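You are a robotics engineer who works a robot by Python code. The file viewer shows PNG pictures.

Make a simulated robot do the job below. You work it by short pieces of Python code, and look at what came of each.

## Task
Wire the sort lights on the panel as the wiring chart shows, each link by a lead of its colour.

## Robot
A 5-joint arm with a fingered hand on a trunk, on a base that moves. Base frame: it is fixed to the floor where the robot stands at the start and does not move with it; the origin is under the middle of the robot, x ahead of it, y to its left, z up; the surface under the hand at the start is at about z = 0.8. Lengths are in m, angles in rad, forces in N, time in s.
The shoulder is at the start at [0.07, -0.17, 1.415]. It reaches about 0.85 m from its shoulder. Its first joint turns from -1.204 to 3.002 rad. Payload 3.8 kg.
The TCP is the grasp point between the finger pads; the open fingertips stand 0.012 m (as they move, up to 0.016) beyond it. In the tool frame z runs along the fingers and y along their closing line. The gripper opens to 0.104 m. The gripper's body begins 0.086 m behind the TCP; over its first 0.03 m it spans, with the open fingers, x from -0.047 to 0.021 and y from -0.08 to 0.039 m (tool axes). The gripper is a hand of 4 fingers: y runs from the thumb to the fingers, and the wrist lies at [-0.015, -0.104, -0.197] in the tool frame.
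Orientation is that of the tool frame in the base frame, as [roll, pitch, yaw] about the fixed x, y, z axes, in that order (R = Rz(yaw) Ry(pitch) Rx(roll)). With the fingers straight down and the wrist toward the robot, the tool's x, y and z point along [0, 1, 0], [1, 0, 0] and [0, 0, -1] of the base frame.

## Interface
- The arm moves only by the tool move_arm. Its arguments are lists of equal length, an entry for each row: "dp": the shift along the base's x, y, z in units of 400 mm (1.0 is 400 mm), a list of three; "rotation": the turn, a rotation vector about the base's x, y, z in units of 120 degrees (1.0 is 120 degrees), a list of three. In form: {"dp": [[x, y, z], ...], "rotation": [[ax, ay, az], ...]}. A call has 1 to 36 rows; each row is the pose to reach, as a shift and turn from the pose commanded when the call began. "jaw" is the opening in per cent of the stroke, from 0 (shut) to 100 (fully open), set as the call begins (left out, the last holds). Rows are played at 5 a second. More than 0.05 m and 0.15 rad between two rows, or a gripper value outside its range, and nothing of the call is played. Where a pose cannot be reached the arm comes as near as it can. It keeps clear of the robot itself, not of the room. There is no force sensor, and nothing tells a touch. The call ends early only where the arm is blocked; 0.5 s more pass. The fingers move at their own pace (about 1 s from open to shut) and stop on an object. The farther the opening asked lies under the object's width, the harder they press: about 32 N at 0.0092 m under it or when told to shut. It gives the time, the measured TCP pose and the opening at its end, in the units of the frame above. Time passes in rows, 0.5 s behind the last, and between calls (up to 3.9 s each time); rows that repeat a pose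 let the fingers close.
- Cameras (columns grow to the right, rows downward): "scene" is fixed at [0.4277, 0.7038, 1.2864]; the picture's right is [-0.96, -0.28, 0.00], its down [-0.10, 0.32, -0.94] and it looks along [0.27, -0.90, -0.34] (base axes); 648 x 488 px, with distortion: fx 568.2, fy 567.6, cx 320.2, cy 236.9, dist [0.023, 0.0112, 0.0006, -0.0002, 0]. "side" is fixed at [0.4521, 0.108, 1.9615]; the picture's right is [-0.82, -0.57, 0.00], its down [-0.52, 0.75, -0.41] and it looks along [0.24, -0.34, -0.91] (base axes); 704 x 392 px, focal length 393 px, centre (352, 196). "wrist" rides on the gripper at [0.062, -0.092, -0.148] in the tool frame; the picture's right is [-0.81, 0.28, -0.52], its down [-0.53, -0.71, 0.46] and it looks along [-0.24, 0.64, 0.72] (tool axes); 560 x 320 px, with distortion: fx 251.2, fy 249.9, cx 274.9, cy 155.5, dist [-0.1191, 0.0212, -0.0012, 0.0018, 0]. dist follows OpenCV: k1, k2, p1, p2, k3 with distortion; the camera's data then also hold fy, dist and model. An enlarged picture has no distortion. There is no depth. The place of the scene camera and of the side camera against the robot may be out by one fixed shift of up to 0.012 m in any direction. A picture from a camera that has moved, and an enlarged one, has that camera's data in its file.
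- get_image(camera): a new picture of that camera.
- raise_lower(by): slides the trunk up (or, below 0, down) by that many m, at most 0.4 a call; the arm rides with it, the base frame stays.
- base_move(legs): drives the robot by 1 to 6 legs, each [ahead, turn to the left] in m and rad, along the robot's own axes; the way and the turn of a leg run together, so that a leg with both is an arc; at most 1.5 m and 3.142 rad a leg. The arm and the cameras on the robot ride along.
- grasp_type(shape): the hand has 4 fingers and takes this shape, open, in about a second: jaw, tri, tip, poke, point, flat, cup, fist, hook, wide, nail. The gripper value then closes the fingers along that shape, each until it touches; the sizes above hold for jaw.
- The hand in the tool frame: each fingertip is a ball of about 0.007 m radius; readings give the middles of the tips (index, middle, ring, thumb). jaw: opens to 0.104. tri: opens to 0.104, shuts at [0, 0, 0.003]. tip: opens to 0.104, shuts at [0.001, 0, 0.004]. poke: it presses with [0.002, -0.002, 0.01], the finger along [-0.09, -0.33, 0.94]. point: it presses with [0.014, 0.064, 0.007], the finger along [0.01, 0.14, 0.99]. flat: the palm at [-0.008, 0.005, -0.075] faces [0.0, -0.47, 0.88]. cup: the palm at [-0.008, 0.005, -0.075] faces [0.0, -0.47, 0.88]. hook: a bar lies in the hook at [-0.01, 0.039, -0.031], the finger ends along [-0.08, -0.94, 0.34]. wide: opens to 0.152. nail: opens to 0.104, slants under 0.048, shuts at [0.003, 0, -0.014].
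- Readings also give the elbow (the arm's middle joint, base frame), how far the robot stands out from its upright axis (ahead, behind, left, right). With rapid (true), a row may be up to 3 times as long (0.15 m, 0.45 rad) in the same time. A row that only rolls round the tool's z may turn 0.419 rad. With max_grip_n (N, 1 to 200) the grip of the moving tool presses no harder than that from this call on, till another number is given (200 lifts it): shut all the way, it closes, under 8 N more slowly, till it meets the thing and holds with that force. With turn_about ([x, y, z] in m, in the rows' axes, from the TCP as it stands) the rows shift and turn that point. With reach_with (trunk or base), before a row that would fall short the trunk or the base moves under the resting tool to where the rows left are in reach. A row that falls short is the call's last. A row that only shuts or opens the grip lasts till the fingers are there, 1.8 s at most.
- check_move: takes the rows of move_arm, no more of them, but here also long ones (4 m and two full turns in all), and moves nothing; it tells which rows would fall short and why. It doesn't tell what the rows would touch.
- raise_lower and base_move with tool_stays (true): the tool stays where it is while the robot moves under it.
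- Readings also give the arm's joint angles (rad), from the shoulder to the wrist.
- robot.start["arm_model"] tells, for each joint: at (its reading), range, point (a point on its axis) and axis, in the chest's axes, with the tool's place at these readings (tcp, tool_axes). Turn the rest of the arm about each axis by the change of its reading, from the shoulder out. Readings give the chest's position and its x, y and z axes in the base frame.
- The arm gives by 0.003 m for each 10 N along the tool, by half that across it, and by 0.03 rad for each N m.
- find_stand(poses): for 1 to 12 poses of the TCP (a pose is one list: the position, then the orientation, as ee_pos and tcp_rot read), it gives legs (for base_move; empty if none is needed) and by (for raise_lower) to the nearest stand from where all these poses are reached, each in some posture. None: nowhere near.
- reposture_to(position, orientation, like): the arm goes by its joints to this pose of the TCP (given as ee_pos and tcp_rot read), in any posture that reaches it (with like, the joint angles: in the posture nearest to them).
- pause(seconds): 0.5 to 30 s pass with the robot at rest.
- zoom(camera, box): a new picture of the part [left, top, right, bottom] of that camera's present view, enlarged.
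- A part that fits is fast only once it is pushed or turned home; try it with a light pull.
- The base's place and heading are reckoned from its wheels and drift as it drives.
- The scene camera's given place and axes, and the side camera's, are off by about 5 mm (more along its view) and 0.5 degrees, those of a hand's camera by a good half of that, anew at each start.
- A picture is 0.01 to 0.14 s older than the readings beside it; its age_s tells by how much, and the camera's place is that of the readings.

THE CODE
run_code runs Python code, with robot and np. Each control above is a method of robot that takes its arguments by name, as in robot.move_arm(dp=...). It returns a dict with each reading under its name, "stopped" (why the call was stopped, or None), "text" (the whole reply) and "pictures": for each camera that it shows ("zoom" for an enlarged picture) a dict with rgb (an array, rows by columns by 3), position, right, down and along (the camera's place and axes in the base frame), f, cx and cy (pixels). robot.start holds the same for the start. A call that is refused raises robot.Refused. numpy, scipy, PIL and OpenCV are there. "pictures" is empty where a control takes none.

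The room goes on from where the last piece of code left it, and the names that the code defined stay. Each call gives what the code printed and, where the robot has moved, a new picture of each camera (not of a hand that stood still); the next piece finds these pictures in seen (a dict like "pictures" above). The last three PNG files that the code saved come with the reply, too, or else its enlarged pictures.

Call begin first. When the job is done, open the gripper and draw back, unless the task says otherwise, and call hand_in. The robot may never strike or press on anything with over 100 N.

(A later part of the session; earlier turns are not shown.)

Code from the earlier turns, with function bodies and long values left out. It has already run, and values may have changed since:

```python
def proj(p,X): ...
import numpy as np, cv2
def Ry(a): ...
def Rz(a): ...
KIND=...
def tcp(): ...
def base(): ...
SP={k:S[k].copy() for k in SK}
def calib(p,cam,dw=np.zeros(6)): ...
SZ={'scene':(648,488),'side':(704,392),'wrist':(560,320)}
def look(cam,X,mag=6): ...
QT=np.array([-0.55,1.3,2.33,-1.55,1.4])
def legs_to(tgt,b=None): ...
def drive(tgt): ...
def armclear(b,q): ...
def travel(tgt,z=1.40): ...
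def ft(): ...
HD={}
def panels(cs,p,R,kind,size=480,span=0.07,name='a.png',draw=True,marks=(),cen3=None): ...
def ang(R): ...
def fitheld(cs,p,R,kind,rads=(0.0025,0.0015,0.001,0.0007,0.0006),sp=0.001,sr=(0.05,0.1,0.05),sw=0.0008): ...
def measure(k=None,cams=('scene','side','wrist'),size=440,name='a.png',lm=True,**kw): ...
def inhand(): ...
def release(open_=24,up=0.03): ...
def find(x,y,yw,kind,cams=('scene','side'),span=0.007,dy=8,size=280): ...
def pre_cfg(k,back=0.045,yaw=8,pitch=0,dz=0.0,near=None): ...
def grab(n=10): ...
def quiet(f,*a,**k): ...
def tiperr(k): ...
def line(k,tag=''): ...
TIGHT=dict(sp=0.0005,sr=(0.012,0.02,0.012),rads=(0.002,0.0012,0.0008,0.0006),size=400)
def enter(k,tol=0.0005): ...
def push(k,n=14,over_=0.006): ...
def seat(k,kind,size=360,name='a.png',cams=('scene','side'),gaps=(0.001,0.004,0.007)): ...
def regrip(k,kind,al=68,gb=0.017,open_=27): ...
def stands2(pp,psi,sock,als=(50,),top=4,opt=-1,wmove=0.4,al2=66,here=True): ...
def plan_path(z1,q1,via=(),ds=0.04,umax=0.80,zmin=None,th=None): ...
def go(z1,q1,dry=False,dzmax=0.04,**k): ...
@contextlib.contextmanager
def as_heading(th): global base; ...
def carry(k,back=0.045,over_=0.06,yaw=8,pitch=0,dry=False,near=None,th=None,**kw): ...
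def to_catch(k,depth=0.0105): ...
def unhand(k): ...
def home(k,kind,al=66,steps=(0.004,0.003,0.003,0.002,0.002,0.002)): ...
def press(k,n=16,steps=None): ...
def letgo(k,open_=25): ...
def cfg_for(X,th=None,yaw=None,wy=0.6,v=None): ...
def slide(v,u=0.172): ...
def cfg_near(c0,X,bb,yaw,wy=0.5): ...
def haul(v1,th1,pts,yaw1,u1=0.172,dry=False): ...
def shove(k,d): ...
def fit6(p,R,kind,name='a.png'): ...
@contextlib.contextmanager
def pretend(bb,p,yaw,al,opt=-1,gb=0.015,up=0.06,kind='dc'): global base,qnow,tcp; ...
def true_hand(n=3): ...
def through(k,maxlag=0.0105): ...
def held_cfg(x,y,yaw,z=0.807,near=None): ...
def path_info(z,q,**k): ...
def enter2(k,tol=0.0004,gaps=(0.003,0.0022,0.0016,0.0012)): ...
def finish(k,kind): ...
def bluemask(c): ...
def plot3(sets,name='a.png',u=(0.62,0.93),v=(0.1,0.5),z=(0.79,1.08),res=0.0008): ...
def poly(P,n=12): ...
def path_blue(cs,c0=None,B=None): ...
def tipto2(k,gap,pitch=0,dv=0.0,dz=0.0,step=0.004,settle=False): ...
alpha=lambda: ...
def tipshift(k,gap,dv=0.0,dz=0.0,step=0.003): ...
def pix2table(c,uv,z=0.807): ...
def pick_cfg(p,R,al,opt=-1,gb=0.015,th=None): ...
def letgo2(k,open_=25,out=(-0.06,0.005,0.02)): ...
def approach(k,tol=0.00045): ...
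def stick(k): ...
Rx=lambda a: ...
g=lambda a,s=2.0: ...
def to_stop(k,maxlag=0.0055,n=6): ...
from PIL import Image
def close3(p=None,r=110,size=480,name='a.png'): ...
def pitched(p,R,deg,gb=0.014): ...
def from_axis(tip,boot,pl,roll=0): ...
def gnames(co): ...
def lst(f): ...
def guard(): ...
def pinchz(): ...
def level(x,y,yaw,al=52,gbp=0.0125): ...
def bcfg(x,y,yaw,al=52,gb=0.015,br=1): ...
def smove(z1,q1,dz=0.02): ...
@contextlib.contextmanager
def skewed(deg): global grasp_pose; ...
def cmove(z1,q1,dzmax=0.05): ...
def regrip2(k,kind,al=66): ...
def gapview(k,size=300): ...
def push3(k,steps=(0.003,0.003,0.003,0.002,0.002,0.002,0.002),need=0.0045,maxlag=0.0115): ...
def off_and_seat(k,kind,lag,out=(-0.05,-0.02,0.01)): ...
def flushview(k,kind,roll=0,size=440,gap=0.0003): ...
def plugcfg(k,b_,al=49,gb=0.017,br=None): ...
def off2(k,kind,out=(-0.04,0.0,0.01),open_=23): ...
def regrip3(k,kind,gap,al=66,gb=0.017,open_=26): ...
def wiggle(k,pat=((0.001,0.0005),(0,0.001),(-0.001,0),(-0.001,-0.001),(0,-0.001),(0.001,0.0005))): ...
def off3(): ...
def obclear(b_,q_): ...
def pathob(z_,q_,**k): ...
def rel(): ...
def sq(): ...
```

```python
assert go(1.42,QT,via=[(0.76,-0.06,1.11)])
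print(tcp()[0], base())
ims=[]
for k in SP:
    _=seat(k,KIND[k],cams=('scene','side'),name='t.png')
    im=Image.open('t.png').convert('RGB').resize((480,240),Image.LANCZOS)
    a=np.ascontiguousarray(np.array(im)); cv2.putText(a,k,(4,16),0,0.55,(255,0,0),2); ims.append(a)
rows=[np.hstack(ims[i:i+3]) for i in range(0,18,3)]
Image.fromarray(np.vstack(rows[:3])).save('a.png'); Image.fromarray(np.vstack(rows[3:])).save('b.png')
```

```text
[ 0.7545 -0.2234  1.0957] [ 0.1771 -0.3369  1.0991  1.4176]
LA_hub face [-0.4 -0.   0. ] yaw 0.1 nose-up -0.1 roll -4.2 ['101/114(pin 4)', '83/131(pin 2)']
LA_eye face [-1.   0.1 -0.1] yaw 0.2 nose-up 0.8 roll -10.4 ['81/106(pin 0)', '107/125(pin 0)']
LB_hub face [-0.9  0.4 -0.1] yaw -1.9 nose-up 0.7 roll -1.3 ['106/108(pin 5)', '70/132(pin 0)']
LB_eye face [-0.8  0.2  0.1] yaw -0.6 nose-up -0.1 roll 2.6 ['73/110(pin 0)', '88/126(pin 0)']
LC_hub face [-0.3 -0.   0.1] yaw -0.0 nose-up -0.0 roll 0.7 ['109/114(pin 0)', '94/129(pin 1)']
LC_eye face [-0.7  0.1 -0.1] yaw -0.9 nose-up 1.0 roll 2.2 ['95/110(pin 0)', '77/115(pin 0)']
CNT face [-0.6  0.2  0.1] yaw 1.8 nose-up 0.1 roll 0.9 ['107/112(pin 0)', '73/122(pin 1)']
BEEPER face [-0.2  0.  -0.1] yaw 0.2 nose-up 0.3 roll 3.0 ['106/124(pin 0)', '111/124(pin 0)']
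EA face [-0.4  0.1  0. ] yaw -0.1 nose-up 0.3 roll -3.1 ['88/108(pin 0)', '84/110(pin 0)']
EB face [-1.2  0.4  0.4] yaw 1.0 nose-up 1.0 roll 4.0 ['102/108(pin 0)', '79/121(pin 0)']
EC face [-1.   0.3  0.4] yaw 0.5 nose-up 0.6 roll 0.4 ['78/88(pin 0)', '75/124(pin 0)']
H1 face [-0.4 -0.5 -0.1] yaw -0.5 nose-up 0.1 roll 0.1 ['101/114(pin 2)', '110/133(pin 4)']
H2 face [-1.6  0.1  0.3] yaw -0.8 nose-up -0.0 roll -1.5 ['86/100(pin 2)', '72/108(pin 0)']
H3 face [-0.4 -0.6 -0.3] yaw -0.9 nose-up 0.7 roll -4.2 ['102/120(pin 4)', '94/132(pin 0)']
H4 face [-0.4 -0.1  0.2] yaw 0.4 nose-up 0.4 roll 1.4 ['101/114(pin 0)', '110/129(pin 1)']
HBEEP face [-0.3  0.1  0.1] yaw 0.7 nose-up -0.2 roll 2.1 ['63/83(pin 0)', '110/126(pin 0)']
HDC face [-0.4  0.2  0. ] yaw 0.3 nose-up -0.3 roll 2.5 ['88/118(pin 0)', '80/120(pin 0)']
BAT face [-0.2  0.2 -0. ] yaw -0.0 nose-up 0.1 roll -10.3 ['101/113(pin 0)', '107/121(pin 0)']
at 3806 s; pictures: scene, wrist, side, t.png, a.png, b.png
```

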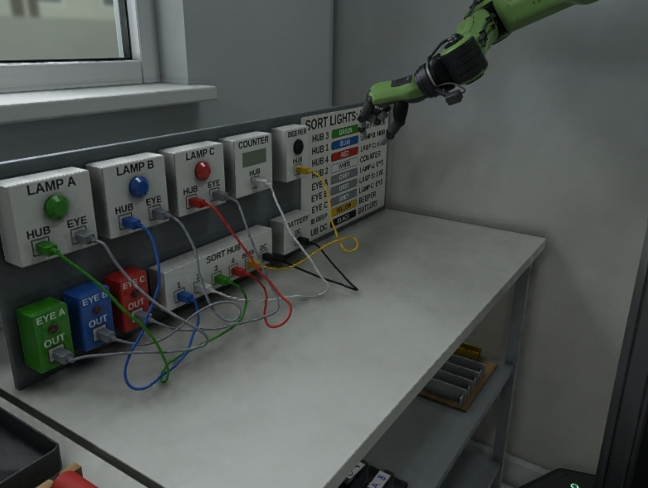

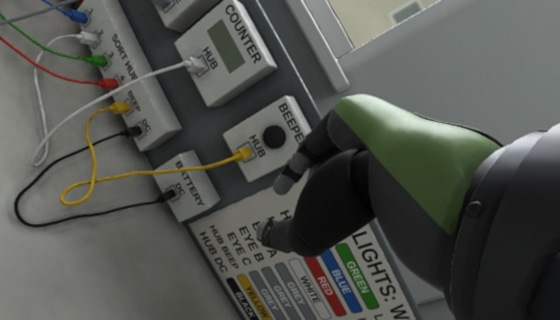

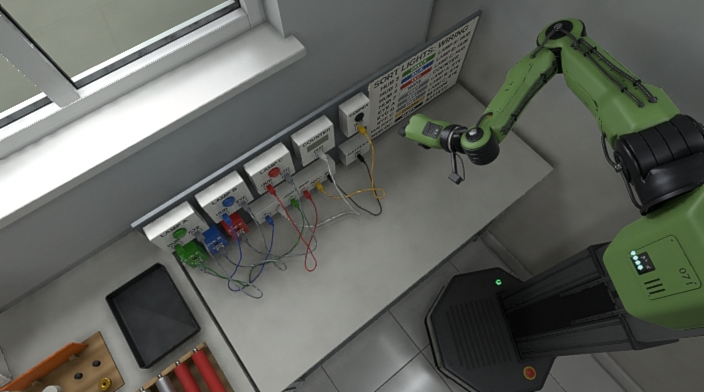

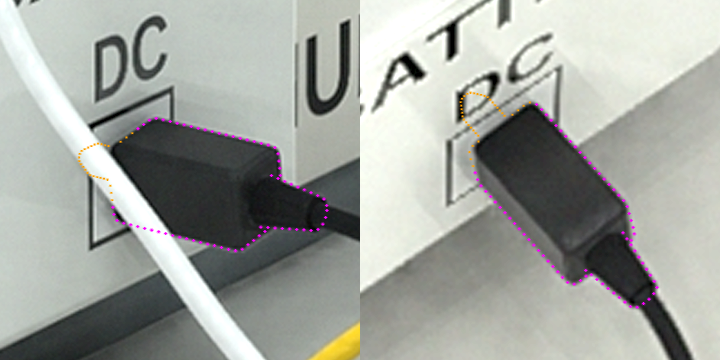

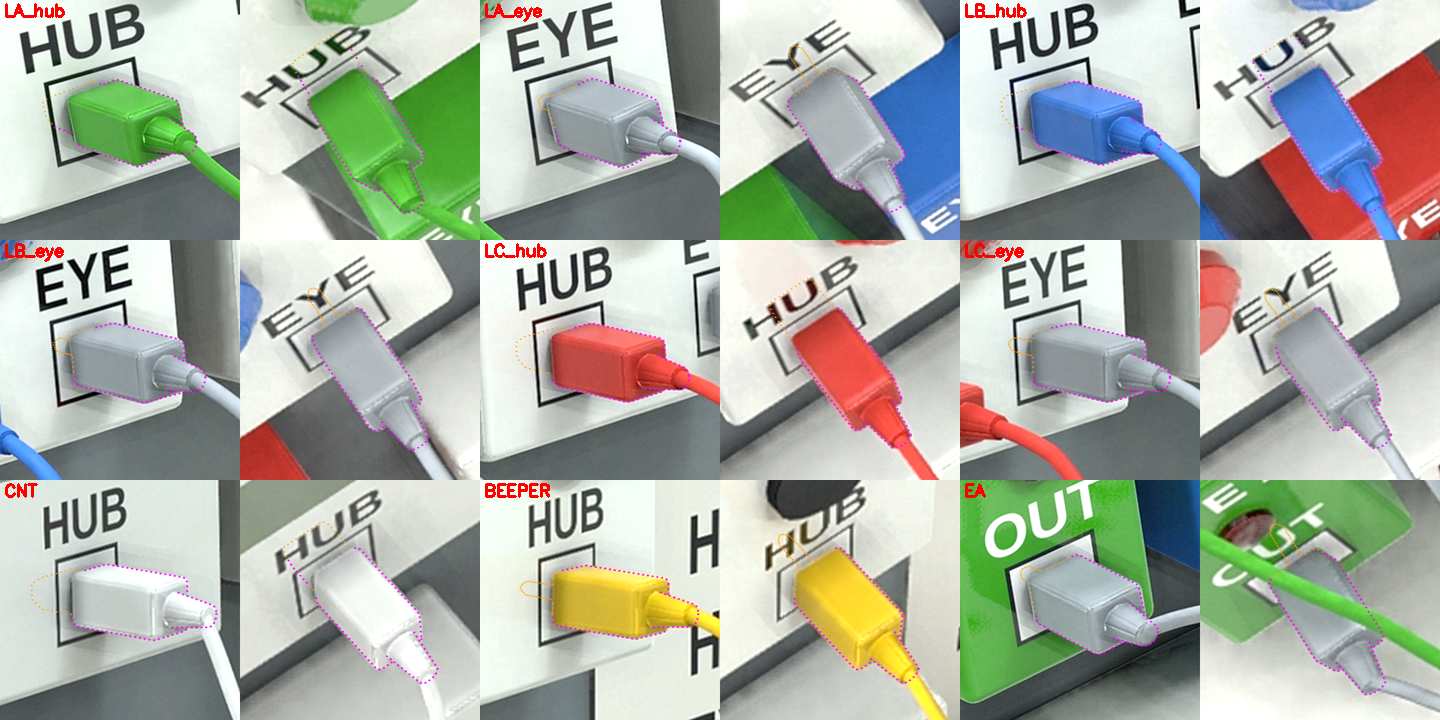

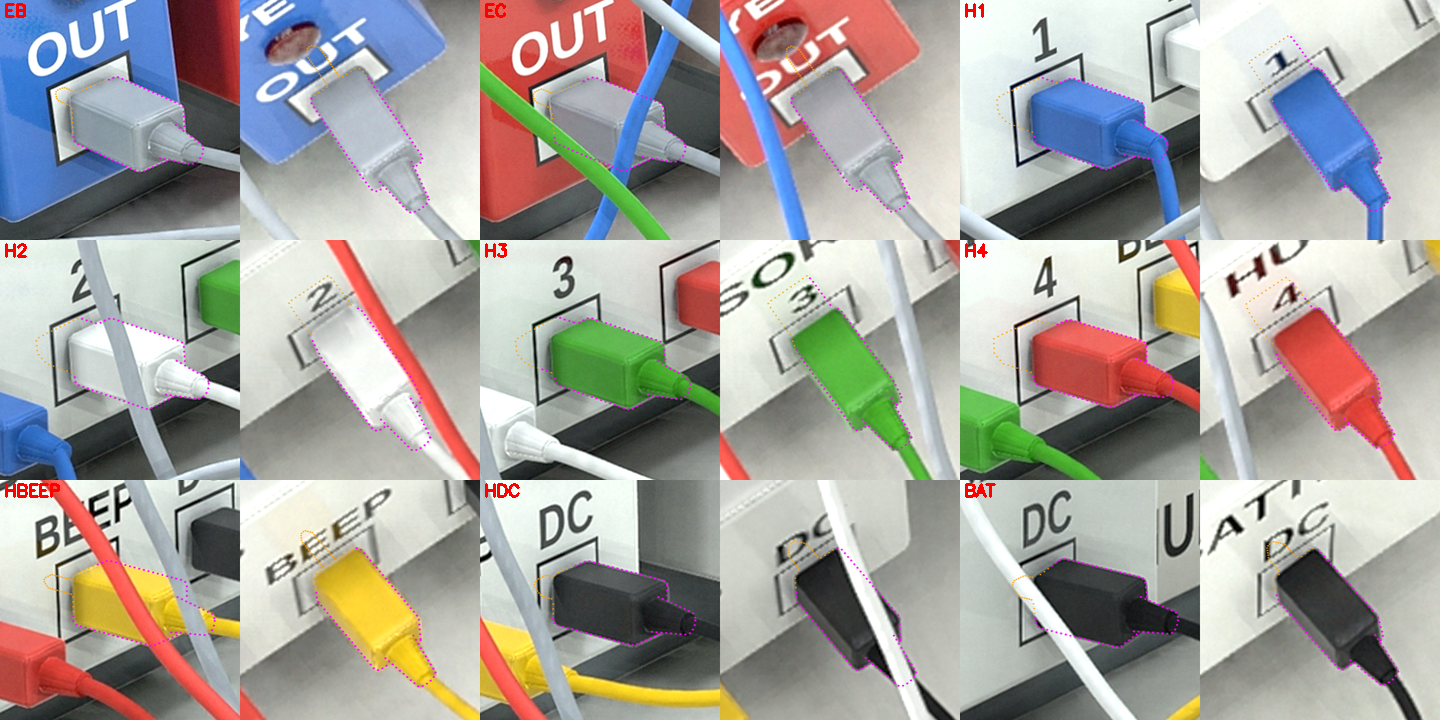

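```python
lst(flushview); lst(seat); lst(gapview)
def big(k,gap=0.0004,size=640,span=0.05,name='a.png'):
    p=SP[k]-np.array([gap,0,0]); cen=p-np.array([0.017,0,0])
    cs=[look('scene',cen,12),look('side',cen,12)]
    return panels(cs,p,np.eye(3),KIND[k],size=size,span=span,name=None,cen3=cen)
A=big('H2'); B=big('H4'); C=big('CNT')
Image.fromarray(np.vstack([np.hstack(A),np.hstack(B)])).save('a.png')
Image.fromarray(np.hstack(C)).save('b.png')
```

```text
2: SP k binary_subscr np array + NULL|self gap 0 0 build_list call - =>p_ Rx + NULL np radians + NULL|self roll call call =>R_ 
3: ('scene', 'side') get_iter cam swap build_list swap get_iter to L2 =>cam over + NULL look + NULL cam, p_ 6 call p_, R_ kind, size 0.055 ('size', 'span') call_kw list_append to L1 end_for pop_top swap =>cam return_value 
None: swap pop_top 
3: swap =>cam reraise

6: cams get_iter c swap build_list swap get_iter to L4 =>c look + NULL c SP k binary_subscr build_list (0.014, 0, 0) list_extend - c 'wrist' bool(!=) to L2 6 to L3 3.5 call list_append to L1 end_for pop_top =>cs =>c tcp + NULL call unpack_sequence ph, Rh None =>best 
7: cs get_iter to L12 =>c 
8: finger_mask + NULL c, ph Rh call pop_top proj + NULL c np array + NULL|self UF UF 0.02 + build_tuple get_iter x a b swap build_list swap get_iter to L11 =>x (-0.006, 0.006) get_iter get_iter to L10 =>a (-0.004, 0.004) get_iter get_iter to L9 b, x SP k binary_subscr 1 binary_subscr a + SP k binary_subscr 2 binary_subscr b + build_list list_append to L8 end_for pop_top to L7 end_for pop_top to L6 end_for pop_top swap =>b =>a =>x call call =>Q 
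9: cv2 fillConvexPoly + NULL|self c 'mask' binary_subscr cv2 convexHull + NULL|self Q astype + NULL|self np int32 call call 0 call pop_top to L5 
7: end_for pop_top 
10: gaps get_iter to L15 =>g 
11: fitheld + NULL cs SP k binary_subscr g 0 0 build_list - np eye + NULL|self 3 call kind 0.003 (0.1, 0.04, 0.04) SP k binary_subscr (0.002, 0.0012, 0.0008, 0.0006) ('sp', 'sr', 'axis', 'rads') call_kw unpack_sequence =>p =>R =>c2 =>q =>wo sum + NULL <code object <genexpr> at 0x7f74005609b0, file "code78", line 11> make_function q get_iter call call =>s 
12: best to L14 s best 0 binary_subscr bool(>) to L14 to L13 s p R c2 q build_tuple =>best to L13 
10: end_for pop_top 
13: best unpack_sequence =>s =>p =>R =>cs =>q print + NULL k 'face' np round + NULL|self p SP k binary_subscr - 1000.0 * 1 call ang + NULL R call q call pop_top p R build_tuple HD 'seat' store_subscr 
14: panels + NULL cs p R kind, size 0.06 name ('size', 'span', 'name') call_kw return_value 
None: swap pop_top 
6: swap =>c reraise 
None: swap pop_top 
8: swap =>b =>a =>x reraise

2: look + NULL 'side' SP k binary_subscr 6 call =>cc proj + NULL cc SP k binary_subscr np array + NULL|self build_list (0.004, 0, 0) list_extend call - call =>uv int + NULL uv 0 binary_subscr call int + NULL uv 1 binary_subscr call y_, x_ 
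3: np array + NULL|self Image fromarray + NULL|self g + NULL cc 'rgb' binary_subscr y_ 45 - y_ 45 + build_slice x_ 45 - x_ 45 + build_slice build_tuple binary_subscr 2.2 call call resize + NULL|self size, size build_tuple Image LANCZOS call call return_value
at 3806 s; pictures: a.png, b.png
```

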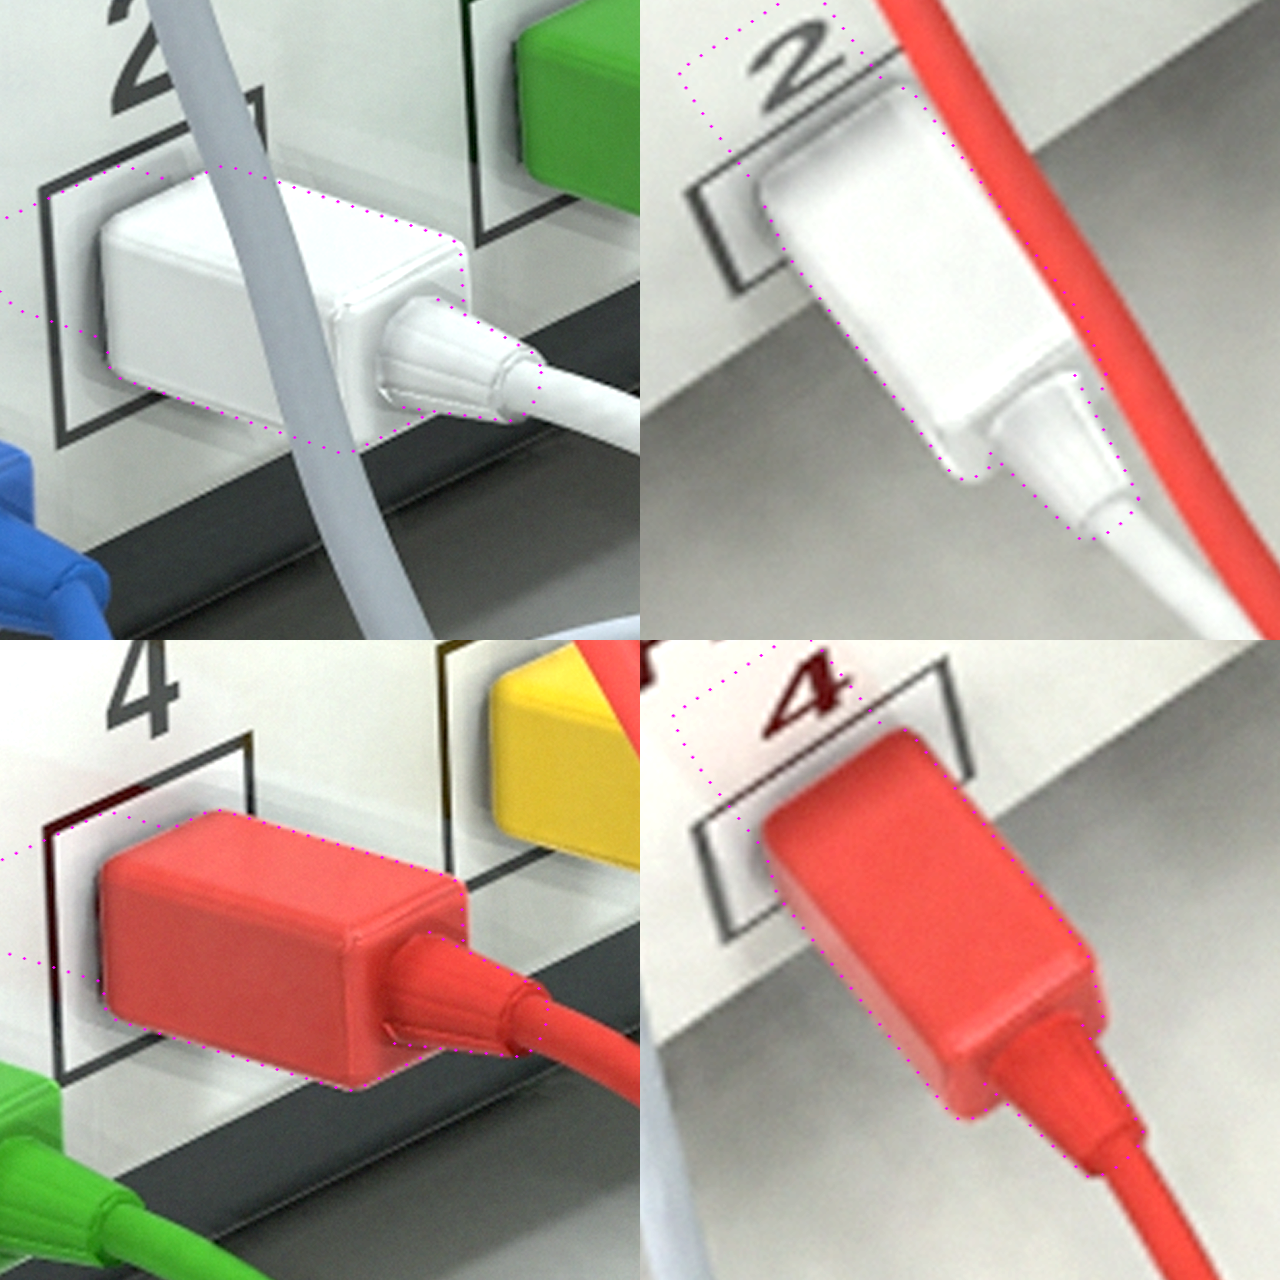

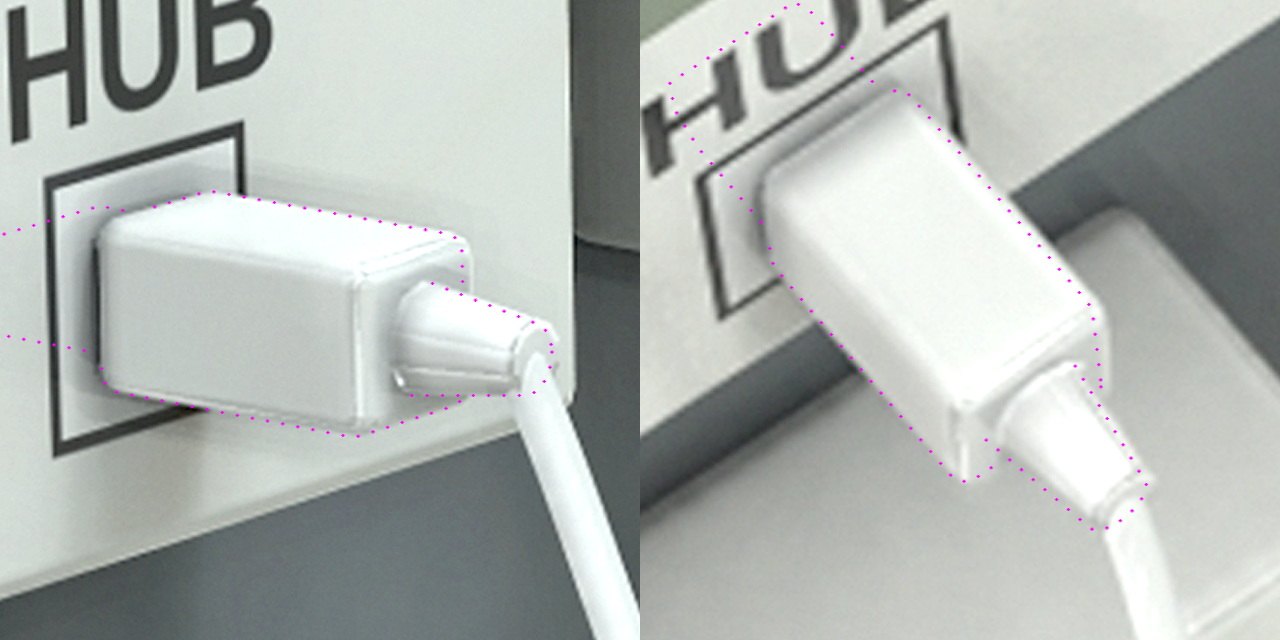

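```python
def two(k1,k2,name): Image.fromarray(np.vstack([np.hstack(big(k1,size=560)),np.hstack(big(k2,size=560))])).save(name)
two('EB','EC','a.png'); two('LB_hub','LB_eye','b.png'); two('LA_eye','EA','c.png')
```

```text
at 3806 s; pictures: a.png, b.png, c.png
```

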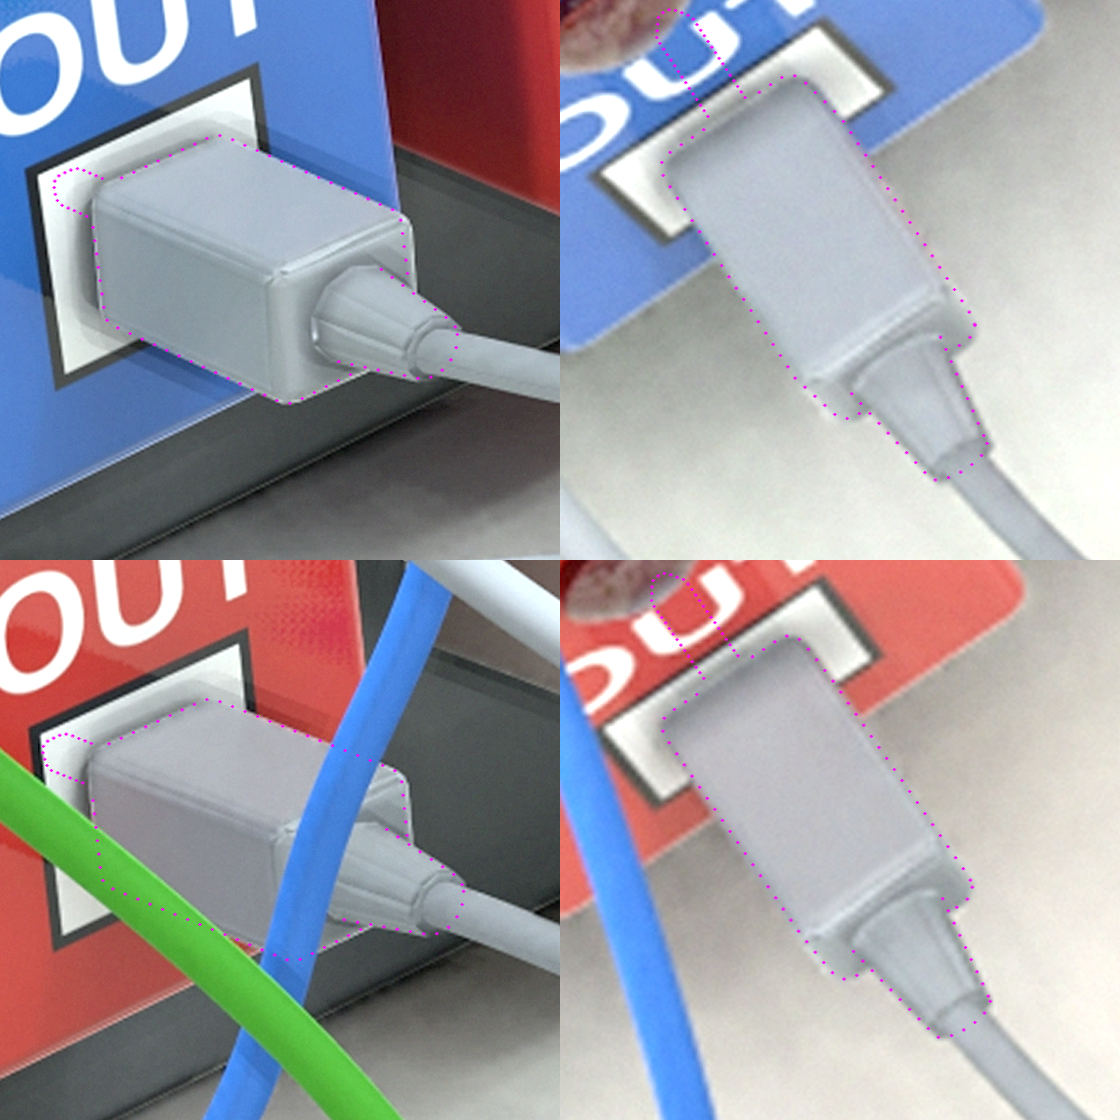

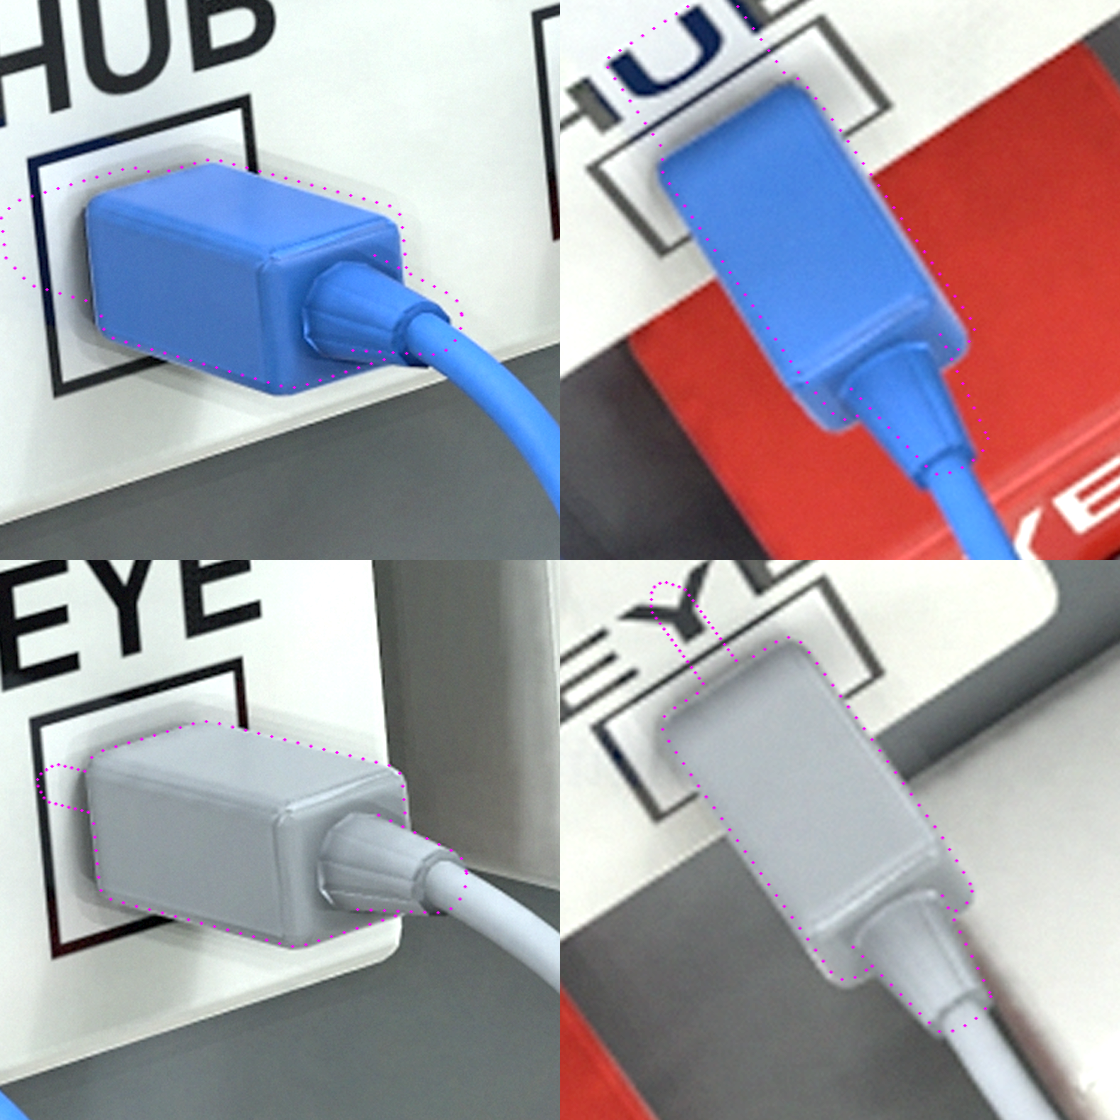

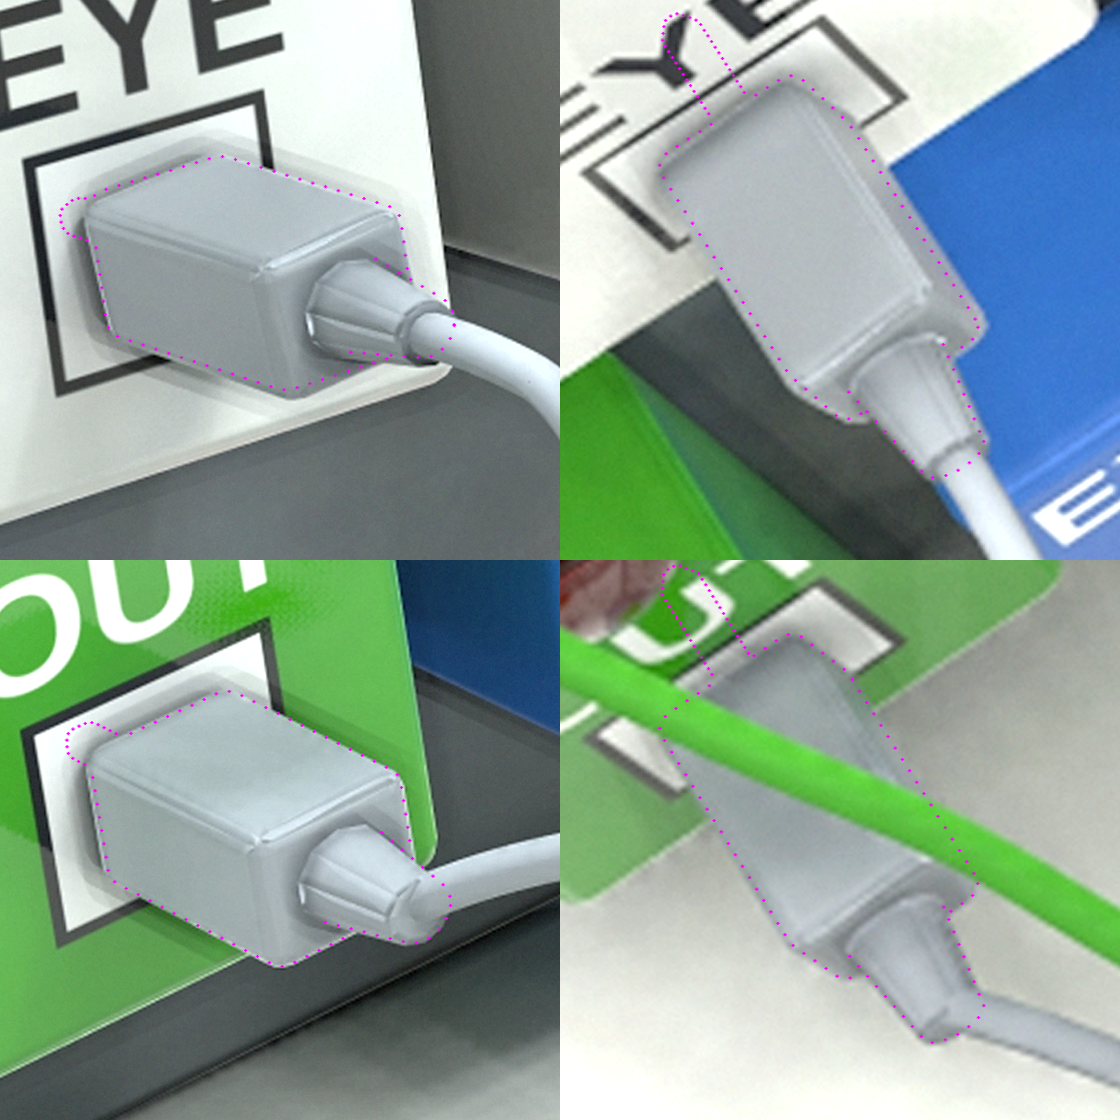

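```python
k='LB_hub'
p=SP[k]-np.array([0.0004,0,0]); cen=p-np.array([0.022,0,0])
cs=[look('scene',cen,12),look('side',cen,12)]
pf,Rf,c2,q_,wo=fitheld([dict(c,cam=n_,mask=np.ones(c['rgb'].shape[:2],np.uint8)) for c,n_ in zip(cs,('scene','side'))],p,Rz(np.radians(-1.5))@Ry(np.radians(-1)),'usb',rads=(0.001,0.0007,0.0005),sp=0.002,sr=(0.05,0.05,0.05))
print((pf-SP[k])*1000,ang(Rf),q_)
_=panels(cs,pf,Rf,'usb',size=700,span=0.05,cen3=cen)
```

```text
[-0.9085  0.0805 -0.2075] yaw -2.5 nose-up 0.7 roll -3.8 ['101/129(pin 6)', '120/148(pin 25)']
at 3806 s; pictures: a.png
```

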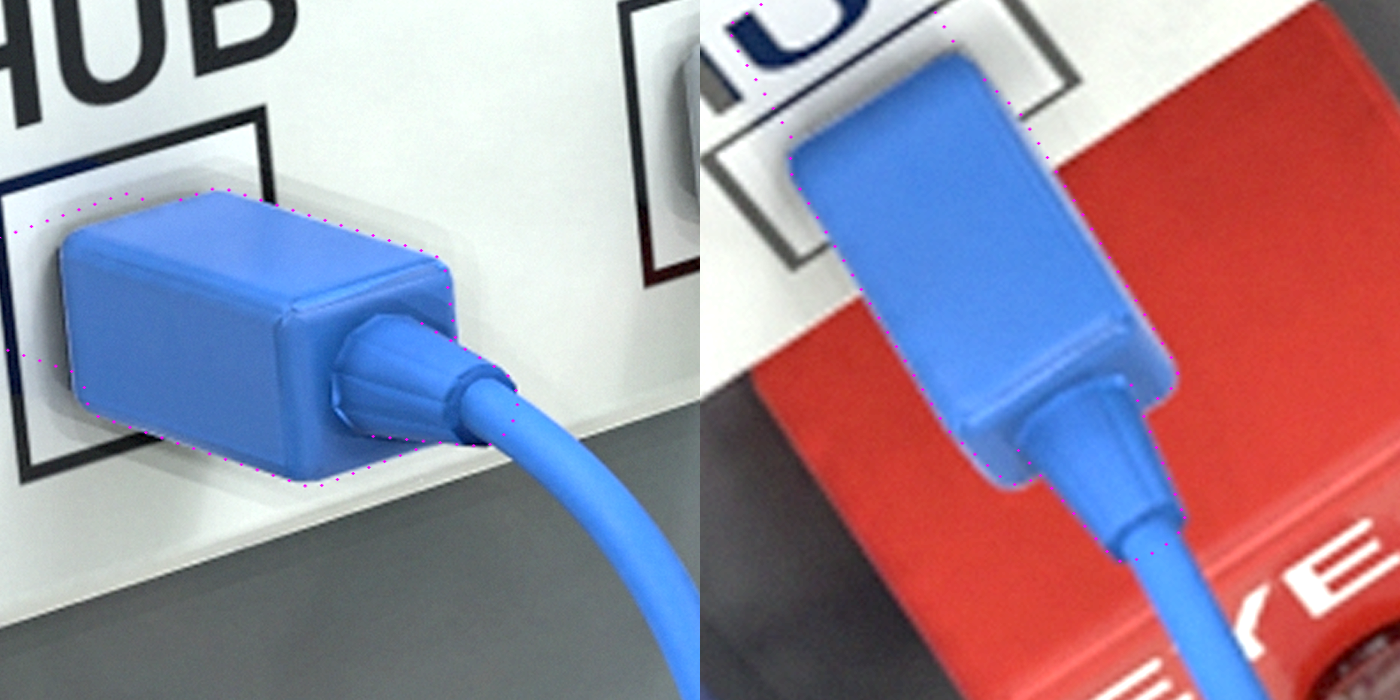

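```python
import os
fl=sorted(os.listdir('.'))
print(len(fl), fl[:8], fl[-8:])
lst(look)
```

```text
21 ['.link', '.mark', '.new', '.shown', 'a.png', 'b.png', 'c.png', 'cal.pkl'] ['pics', 'printed.txt', 'scene.png', 'side.png', 'sv.png', 't.png', 'tip.png', 'tri.png']

12: cam 'wrist' bool(==) to L1 wcam + NULL tcp + NULL call call_function_ex to L2 FC cam binary_subscr =>c SZ cam binary_subscr unpack_sequence w, h proj + NULL c, X call unpack_sequence u, v w, mag / h, mag / bh, bw 
13: np clip + NULL|self u, bw 2 / - 0 w, bw - call =>l np clip + NULL|self v, bh 2 / - 0 h, bh - call =>t 
14: calib + NULL Z + NULL cam, l t, l bw + t, bh + build_list call cam call return_value
at 3806 s; pictures: none, as the robot has not moved
```

```python
fl=sorted(os.listdir('pics')); print(len(fl), fl[:3], fl[-3:])
im=Image.open('pics/'+[f for f in fl if 'zoom' in f][-1]); print(im.size, im.info)
lst(calib)
```

```text
8172 ['000_scene.json', '000_scene.png', '000_side.json'] ['970_side.png', '970_wrist.json', '970_wrist.png']
(704, 392) {}

3: cam 'wrist' bool(==) to L1 cam_apply + NULL p GT WX dw call to L2 cam_apply + NULL p 0 0 TH unary_negative 0 build_list FX cam binary_subscr call =>o 
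4: p 'f' binary_subscr 1 FS cam binary_subscr + * o 'f' store_subscr cam, o 'cam' store_subscr 
5: 'fy' p contains_op to L3 p 'fy' binary_subscr 1 FS cam binary_subscr + * o 'fy' store_subscr 
6: o return_value
at 3806 s; pictures: none, as the robot has not moved
```

```python
import json
js=sorted([f for f in fl if f.endswith('zoom.json')],key=lambda f:int(f.split('_')[0]))
print(len(js), open('pics/'+js[-1]).read()[:600])
cen=SP['LB_hub']-np.array([0.02,0,0])
hits={'scene':[],'side':[]}
for f in js:
    d=json.load(open('pics/'+f))
    d=d.get('camera',d) if isinstance(d.get('camera',None),dict) else d
    try: pos=np.array(d['position'])
    except Exception: continue
    cam='scene' if np.linalg.norm(pos-[0.4277,0.7038,1.2864])<0.01 else 'side' if np.linalg.norm(pos-[0.4521,0.108,1.9615])<0.01 else None
    if cam is None or d['f']<(2500 if cam=='scene' else 1700): continue
    dd={k_:(np.array(v) if isinstance(v,list) else v) for k_,v in d.items()}
    try:
        c=calib(dd,cam); uv=proj(c,cen)
    except Exception as e: continue
    w_,h_=SZ[cam]
    if 70<uv[0]<w_-70 and 60<uv[1]<h_-60: hits[cam].append((int(f.split('_')[0]),c))
for cam in hits: print(cam,len(hits[cam]),[h[0] for h in hits[cam]])
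```

```text
3214 {"position": [0.4522, 0.1082, 1.9615], "right": [-0.8205, -0.5716, 0.0], "down": [-0.5202, 0.7468, -0.4142], "along": [0.2368, -0.3399, -0.9102], "f": 4707.1, "cx": 1834.3, "cy": -100.7, "age_s": 0.035}
scene 25 [44, 46, 1013, 1027, 1034, 1041, 1048, 1055, 1061, 1123, 1237, 1251, 1258, 1265, 1272, 1278, 1350, 3730, 6106, 6114, 6116, 7460, 7462, 7503, 7511]
side 93 [11, 43, 45, 47, 61, 63, 510, 516, 528, 536, 544, 550, 557, 564, 570, 579, 1014, 1028, 1035, 1042, 1049, 1056, 1062, 1091, 1097, 1103, 1109, 1115, 1124, 1238, 1252, 1259, 1266, 1273, 1306, 1312, 1318, 1324, 1330, 1336, 1342, 1444, 1456, 1463, 1470, 1477, 1484, 1511, 1517, 1523, 1529, 1535, 1561, 1567, 1573, 1579, 1585, 3746, 3752, 3758, 3764, 3771, 3777, 3784, 3790, 3815, 3821, 3827, 3833, 3839, 5745, 6107, 6109, 6115, 6117, 6119, 6121, 6391, 6394, 6435, 6440, 6442, 6444, 6446, 6448, 6461, 7459, 7461, 7463, 7477, 7479, 7504, 7512]
at 3806 s; pictures: none, as the robot has not moved
```

```python
def old(cam,n_):
    c=dict([h for h in hits[cam] if h[0]==n_][0][1])
    f=[f for f in js if int(f.split('_')[0])==n_][0].replace('.json','.png')
    c['rgb']=np.array(Image.open('pics/'+f).convert('RGB')); c.pop('mask',None)
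    a=panels([c],pf,Rf,'usb',size=470,span=0.055,name=None,cen3=cen)[0]
    cv2.putText(a,str(n_),(4,16),0,0.55,(255,0,0),2); return a
r1=[old('scene',n_) for n_ in (1350,6114,7460)]
r2=[old('side',n_) for n_ in (1444,6115,7461)]
Image.fromarray(np.vstack([np.hstack(r1),np.hstack(r2)])).save('a.png')
```

```text
at 3806 s; pictures: a.png
```

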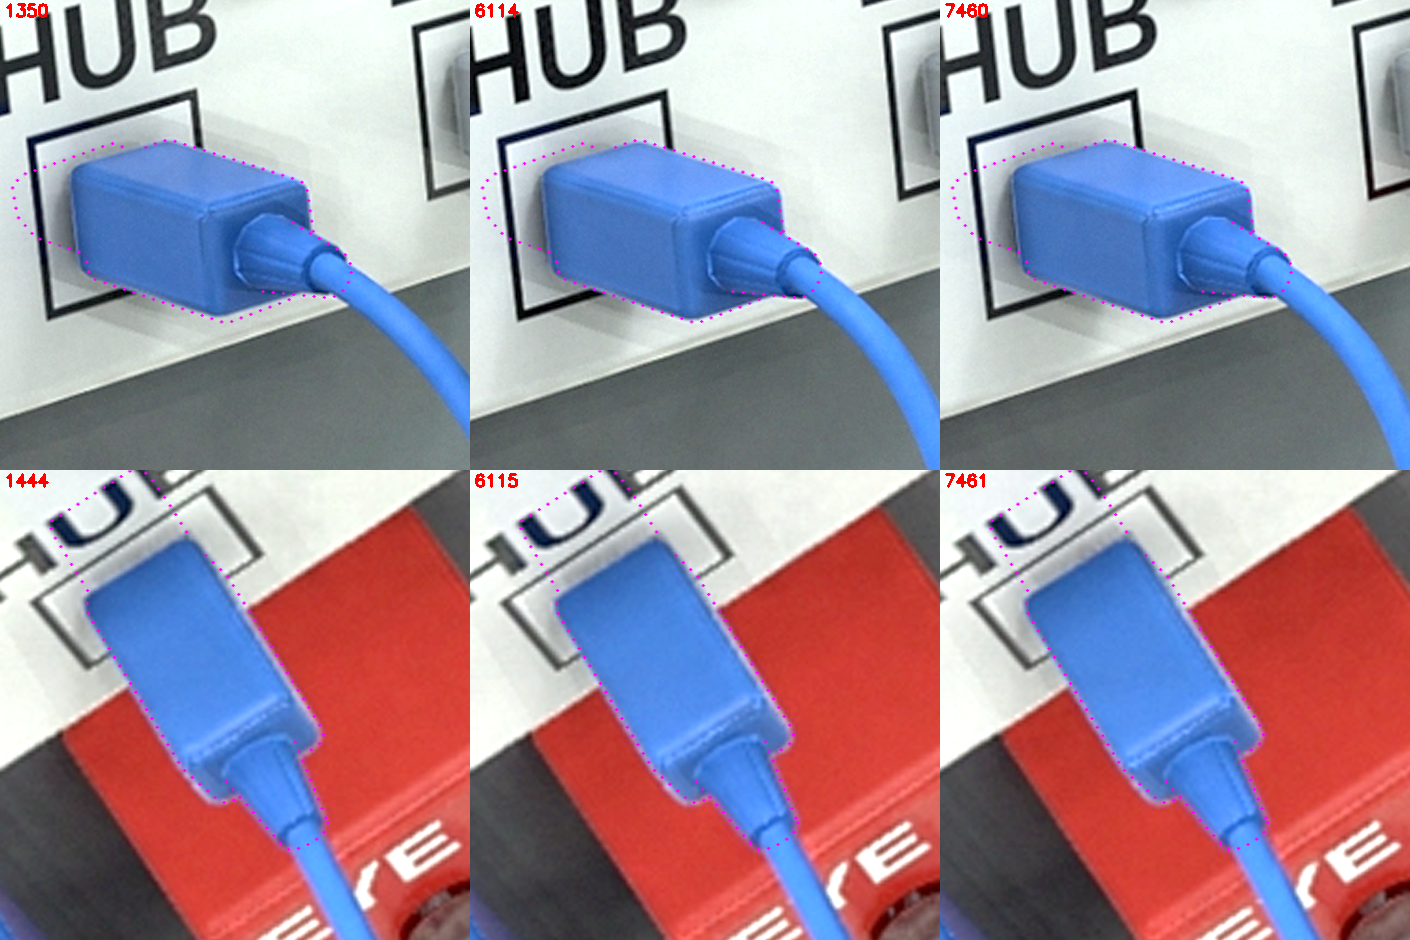

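```python
guard()
print(SP['LB_hub'],SP['LB_eye'],SP['LA_eye'])
lst(travel); lst(push3); lst(legs_to); lst(drive)
for v in (-0.20,-0.14,-0.08,-0.02,0.04):
    for thd in (50,56,63,70):
        r_=plugcfg('LB_hub',np.array([0.172,v,np.radians(thd)]),64,br=1)
        if r_: print(v,thd,[(a,b.tolist(),c) for a,b,c in r_])
```

```text
[0.907  0.2697 1.0168] [0.907  0.2137 1.0168] [0.907  0.3486 1.0168]

3: go + NULL z QT call to_bool to L1 False 
4: drive + NULL tgt 0 binary_subscr tgt 1 binary_subscr np radians + NULL|self tgt 2 binary_subscr call build_list call =>ok loc + NULL 0.02 call pop_top loc + NULL 0.004 3 call pop_top show + NULL call pop_top ok return_value

5: tcp + NULL call 0 binary_subscr copy + NULL|self call =>t0 0 =>cmd gapview + NULL k call build_list =>ims_ 
6: steps get_iter to L3 =>d_ 
7: tcp + NULL call 0 binary_subscr t0 - =>e_ 
8: nudge + NULL np array + NULL|self d_ -0.15 d_ * np clip + NULL|self e_ 1 binary_subscr -0.001 0.001 call - 0.1 d_ * np clip + NULL|self e_ 2 binary_subscr -0.001 0.001 call - build_list call HD 'P' binary_subscr 0.002 1 ('pt', 'step', 'hold') call_kw pop_top cmd, d_ += =>cmd 
9: tcp + NULL call 0 binary_subscr t0 - =>e_ print + NULL 'cmd %.1f moved %s lag %.1f' cmd 1000.0 * np round + NULL|self e_ 1000.0 * 1 call cmd, e_ 0 binary_subscr - 1000.0 * build_tuple % ft + NULL call call pop_top ims_ append + NULL|self gapview + NULL k call call pop_top 
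10: cmd, e_ 0 binary_subscr - maxlag bool(>) to L2 to L1 pop_top to L4 
6: end_for pop_top 
11: cmd e_ 0 binary_subscr - HD 'lag' store_subscr 
12: len + NULL ims_ call 4 % to_bool to L6 ims_ append + NULL|self np zeros_like + NULL|self ims_ 0 binary_subscr call call pop_top len + NULL ims_ call 4 % to_bool to L6 to L5 
13: save + NULL ims_ 'a.png' 4 call pop_top None
b cost 
52: b to L1 base + NULL call to L2 b b np array + NULL|self tgt None 2 binary_slice call b None 2 binary_slice - =>d np linalg norm + NULL|self d call =>L <code object <lambda> at 0x7f7400825e30, file "<string>", line 52> make_function =>wr 
53: L 0.006 bool(<) to L3 0 wr tgt 2 binary_subscr b 2 binary_subscr - call build_list build_list return_value 
54: build_list =>opts 
55: (1, -1) get_iter to L5 =>s 
56: np arctan2 + NULL|self s, d 1 binary_subscr * s, d 0 binary_subscr * call h, opts append + NULL|self 0 wr h b 2 binary_subscr - call build_list s, L * 0 build_list 0 wr tgt 2 binary_subscr h - call build_list build_list call pop_top to L4 
55: end_for pop_top 
57: (0.08, 0.15, 0.25) get_iter to L7 =>back 
58: b None 2 binary_slice back np array + NULL|self np cos + NULL|self b 2 binary_subscr call np sin + NULL|self b 2 binary_subscr call build_list call * - =>m np array + NULL|self tgt None 2 binary_slice call m - =>d2 np arctan2 + NULL|self d2 1 binary_subscr d2 0 binary_subscr call =>h 
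59: opts append + NULL|self back unary_negative 0 build_list 0 wr h b 2 binary_subscr - call build_list np linalg norm + NULL|self d2 call 0 build_list 0 wr tgt 2 binary_subscr h - call build_list build_list call pop_top to L6 
57: end_for pop_top 
60: b build_tuple <code object cost at 0x55ffdf8e17a0, file "<string>", line 60> make_function closure cost 
66: min + NULL opts cost build_tuple <code object <lambda> at 0x7f74007f74b0, file "<string>", line 66> make_function closure ('key',) call_kw =>l cost l call 1 binary_subscr 0.045 bool(>=) to L8 load_assertion_error cost l call call raise_varargs 
67: l return_value

69: legs_to + NULL tgt call get_iter a t swap build_list swap get_iter to L3 unpack_sequence a, t abs + NULL a call abs + NULL t call + 0.002 bool(>) to L2 to L1 float + NULL a call float + NULL t call build_list list_append to L1 end_for pop_top =>l =>a =>t print + NULL 'legs' np round + NULL|self l 3 call tolist + NULL|self call call pop_top 
70: upd + NULL robot base_move + NULL|self l ('legs',) call_kw call =>r 
71: r 'stopped' binary_subscr to_bool to L4 print + NULL 'STOPPED' r 'stopped' binary_subscr call pop_top 
72: r 'stopped' binary_subscr to_bool unary_not return_value 
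None: swap pop_top 
69: swap =>t =>a reraise
-0.08 63 [(1.212, [-0.91, 2.48, 1.74, -0.8, 1.44], 'd0.9')]
-0.08 70 [(1.216, [-0.78, 2.17, 1.79, -0.82, 1.18], 'd0.7')]
-0.02 56 [(1.156, [-0.73, 2.5, 1.86, -0.73, 1.36], 'd0.8')]
-0.02 63 [(1.184, [-0.66, 2.18, 1.9, -0.79, 1.1], 'd0.6')]
0.04 50 [(1.109, [-0.58, 2.49, 1.93, -0.63, 1.28], 'd0.8')]
0.04 56 [(1.154, [-0.57, 2.2, 1.98, -0.73, 1.04], 'd0.7')]
at 3806 s; pictures: none, as the robot has not moved
```

```python
print(legs_to([0.172,-0.04,np.radians(64)]))
ok=travel((0.172,-0.04,64),1.42)
print(ok, base(), tcp()[0])
print(plugcfg('LB_hub',base()[:3],64,br=1))
```

```text
[[0, np.float64(0.4888401232687638)], [np.float64(0.2969422840505449), 0], [0, np.float64(-0.47089569863563163)]]
legs [[0.0, 0.484], [0.298, 0.0], [0.0, -0.466]]
loc (10, 10, 0.04) shift [-3.8 -0.1  0.3] [-0.22  0.02  0.18]
loc (8, 8, 0.04) shift [ 0.1 -0.1  0.3] [-0.22  0.04  0.01]
tcp [0.7517 0.0789 1.0988] base [ 0.1751 -0.0393  1.4185] hd 63.4 q [-0.55   1.306  2.335 -1.559  1.401] w 0.0252
True [ 0.1751 -0.0393  1.1069  1.4185] [0.7517 0.0789 1.0988]
[(1.189, array([-0.73,  2.27,  1.87, -0.81,  1.2 ]), 'd0.7')]
at 3814 s; pictures: scene, wrist, side, 7523_zoom.png, 7524_zoom.png, 7525_zoom.png
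```

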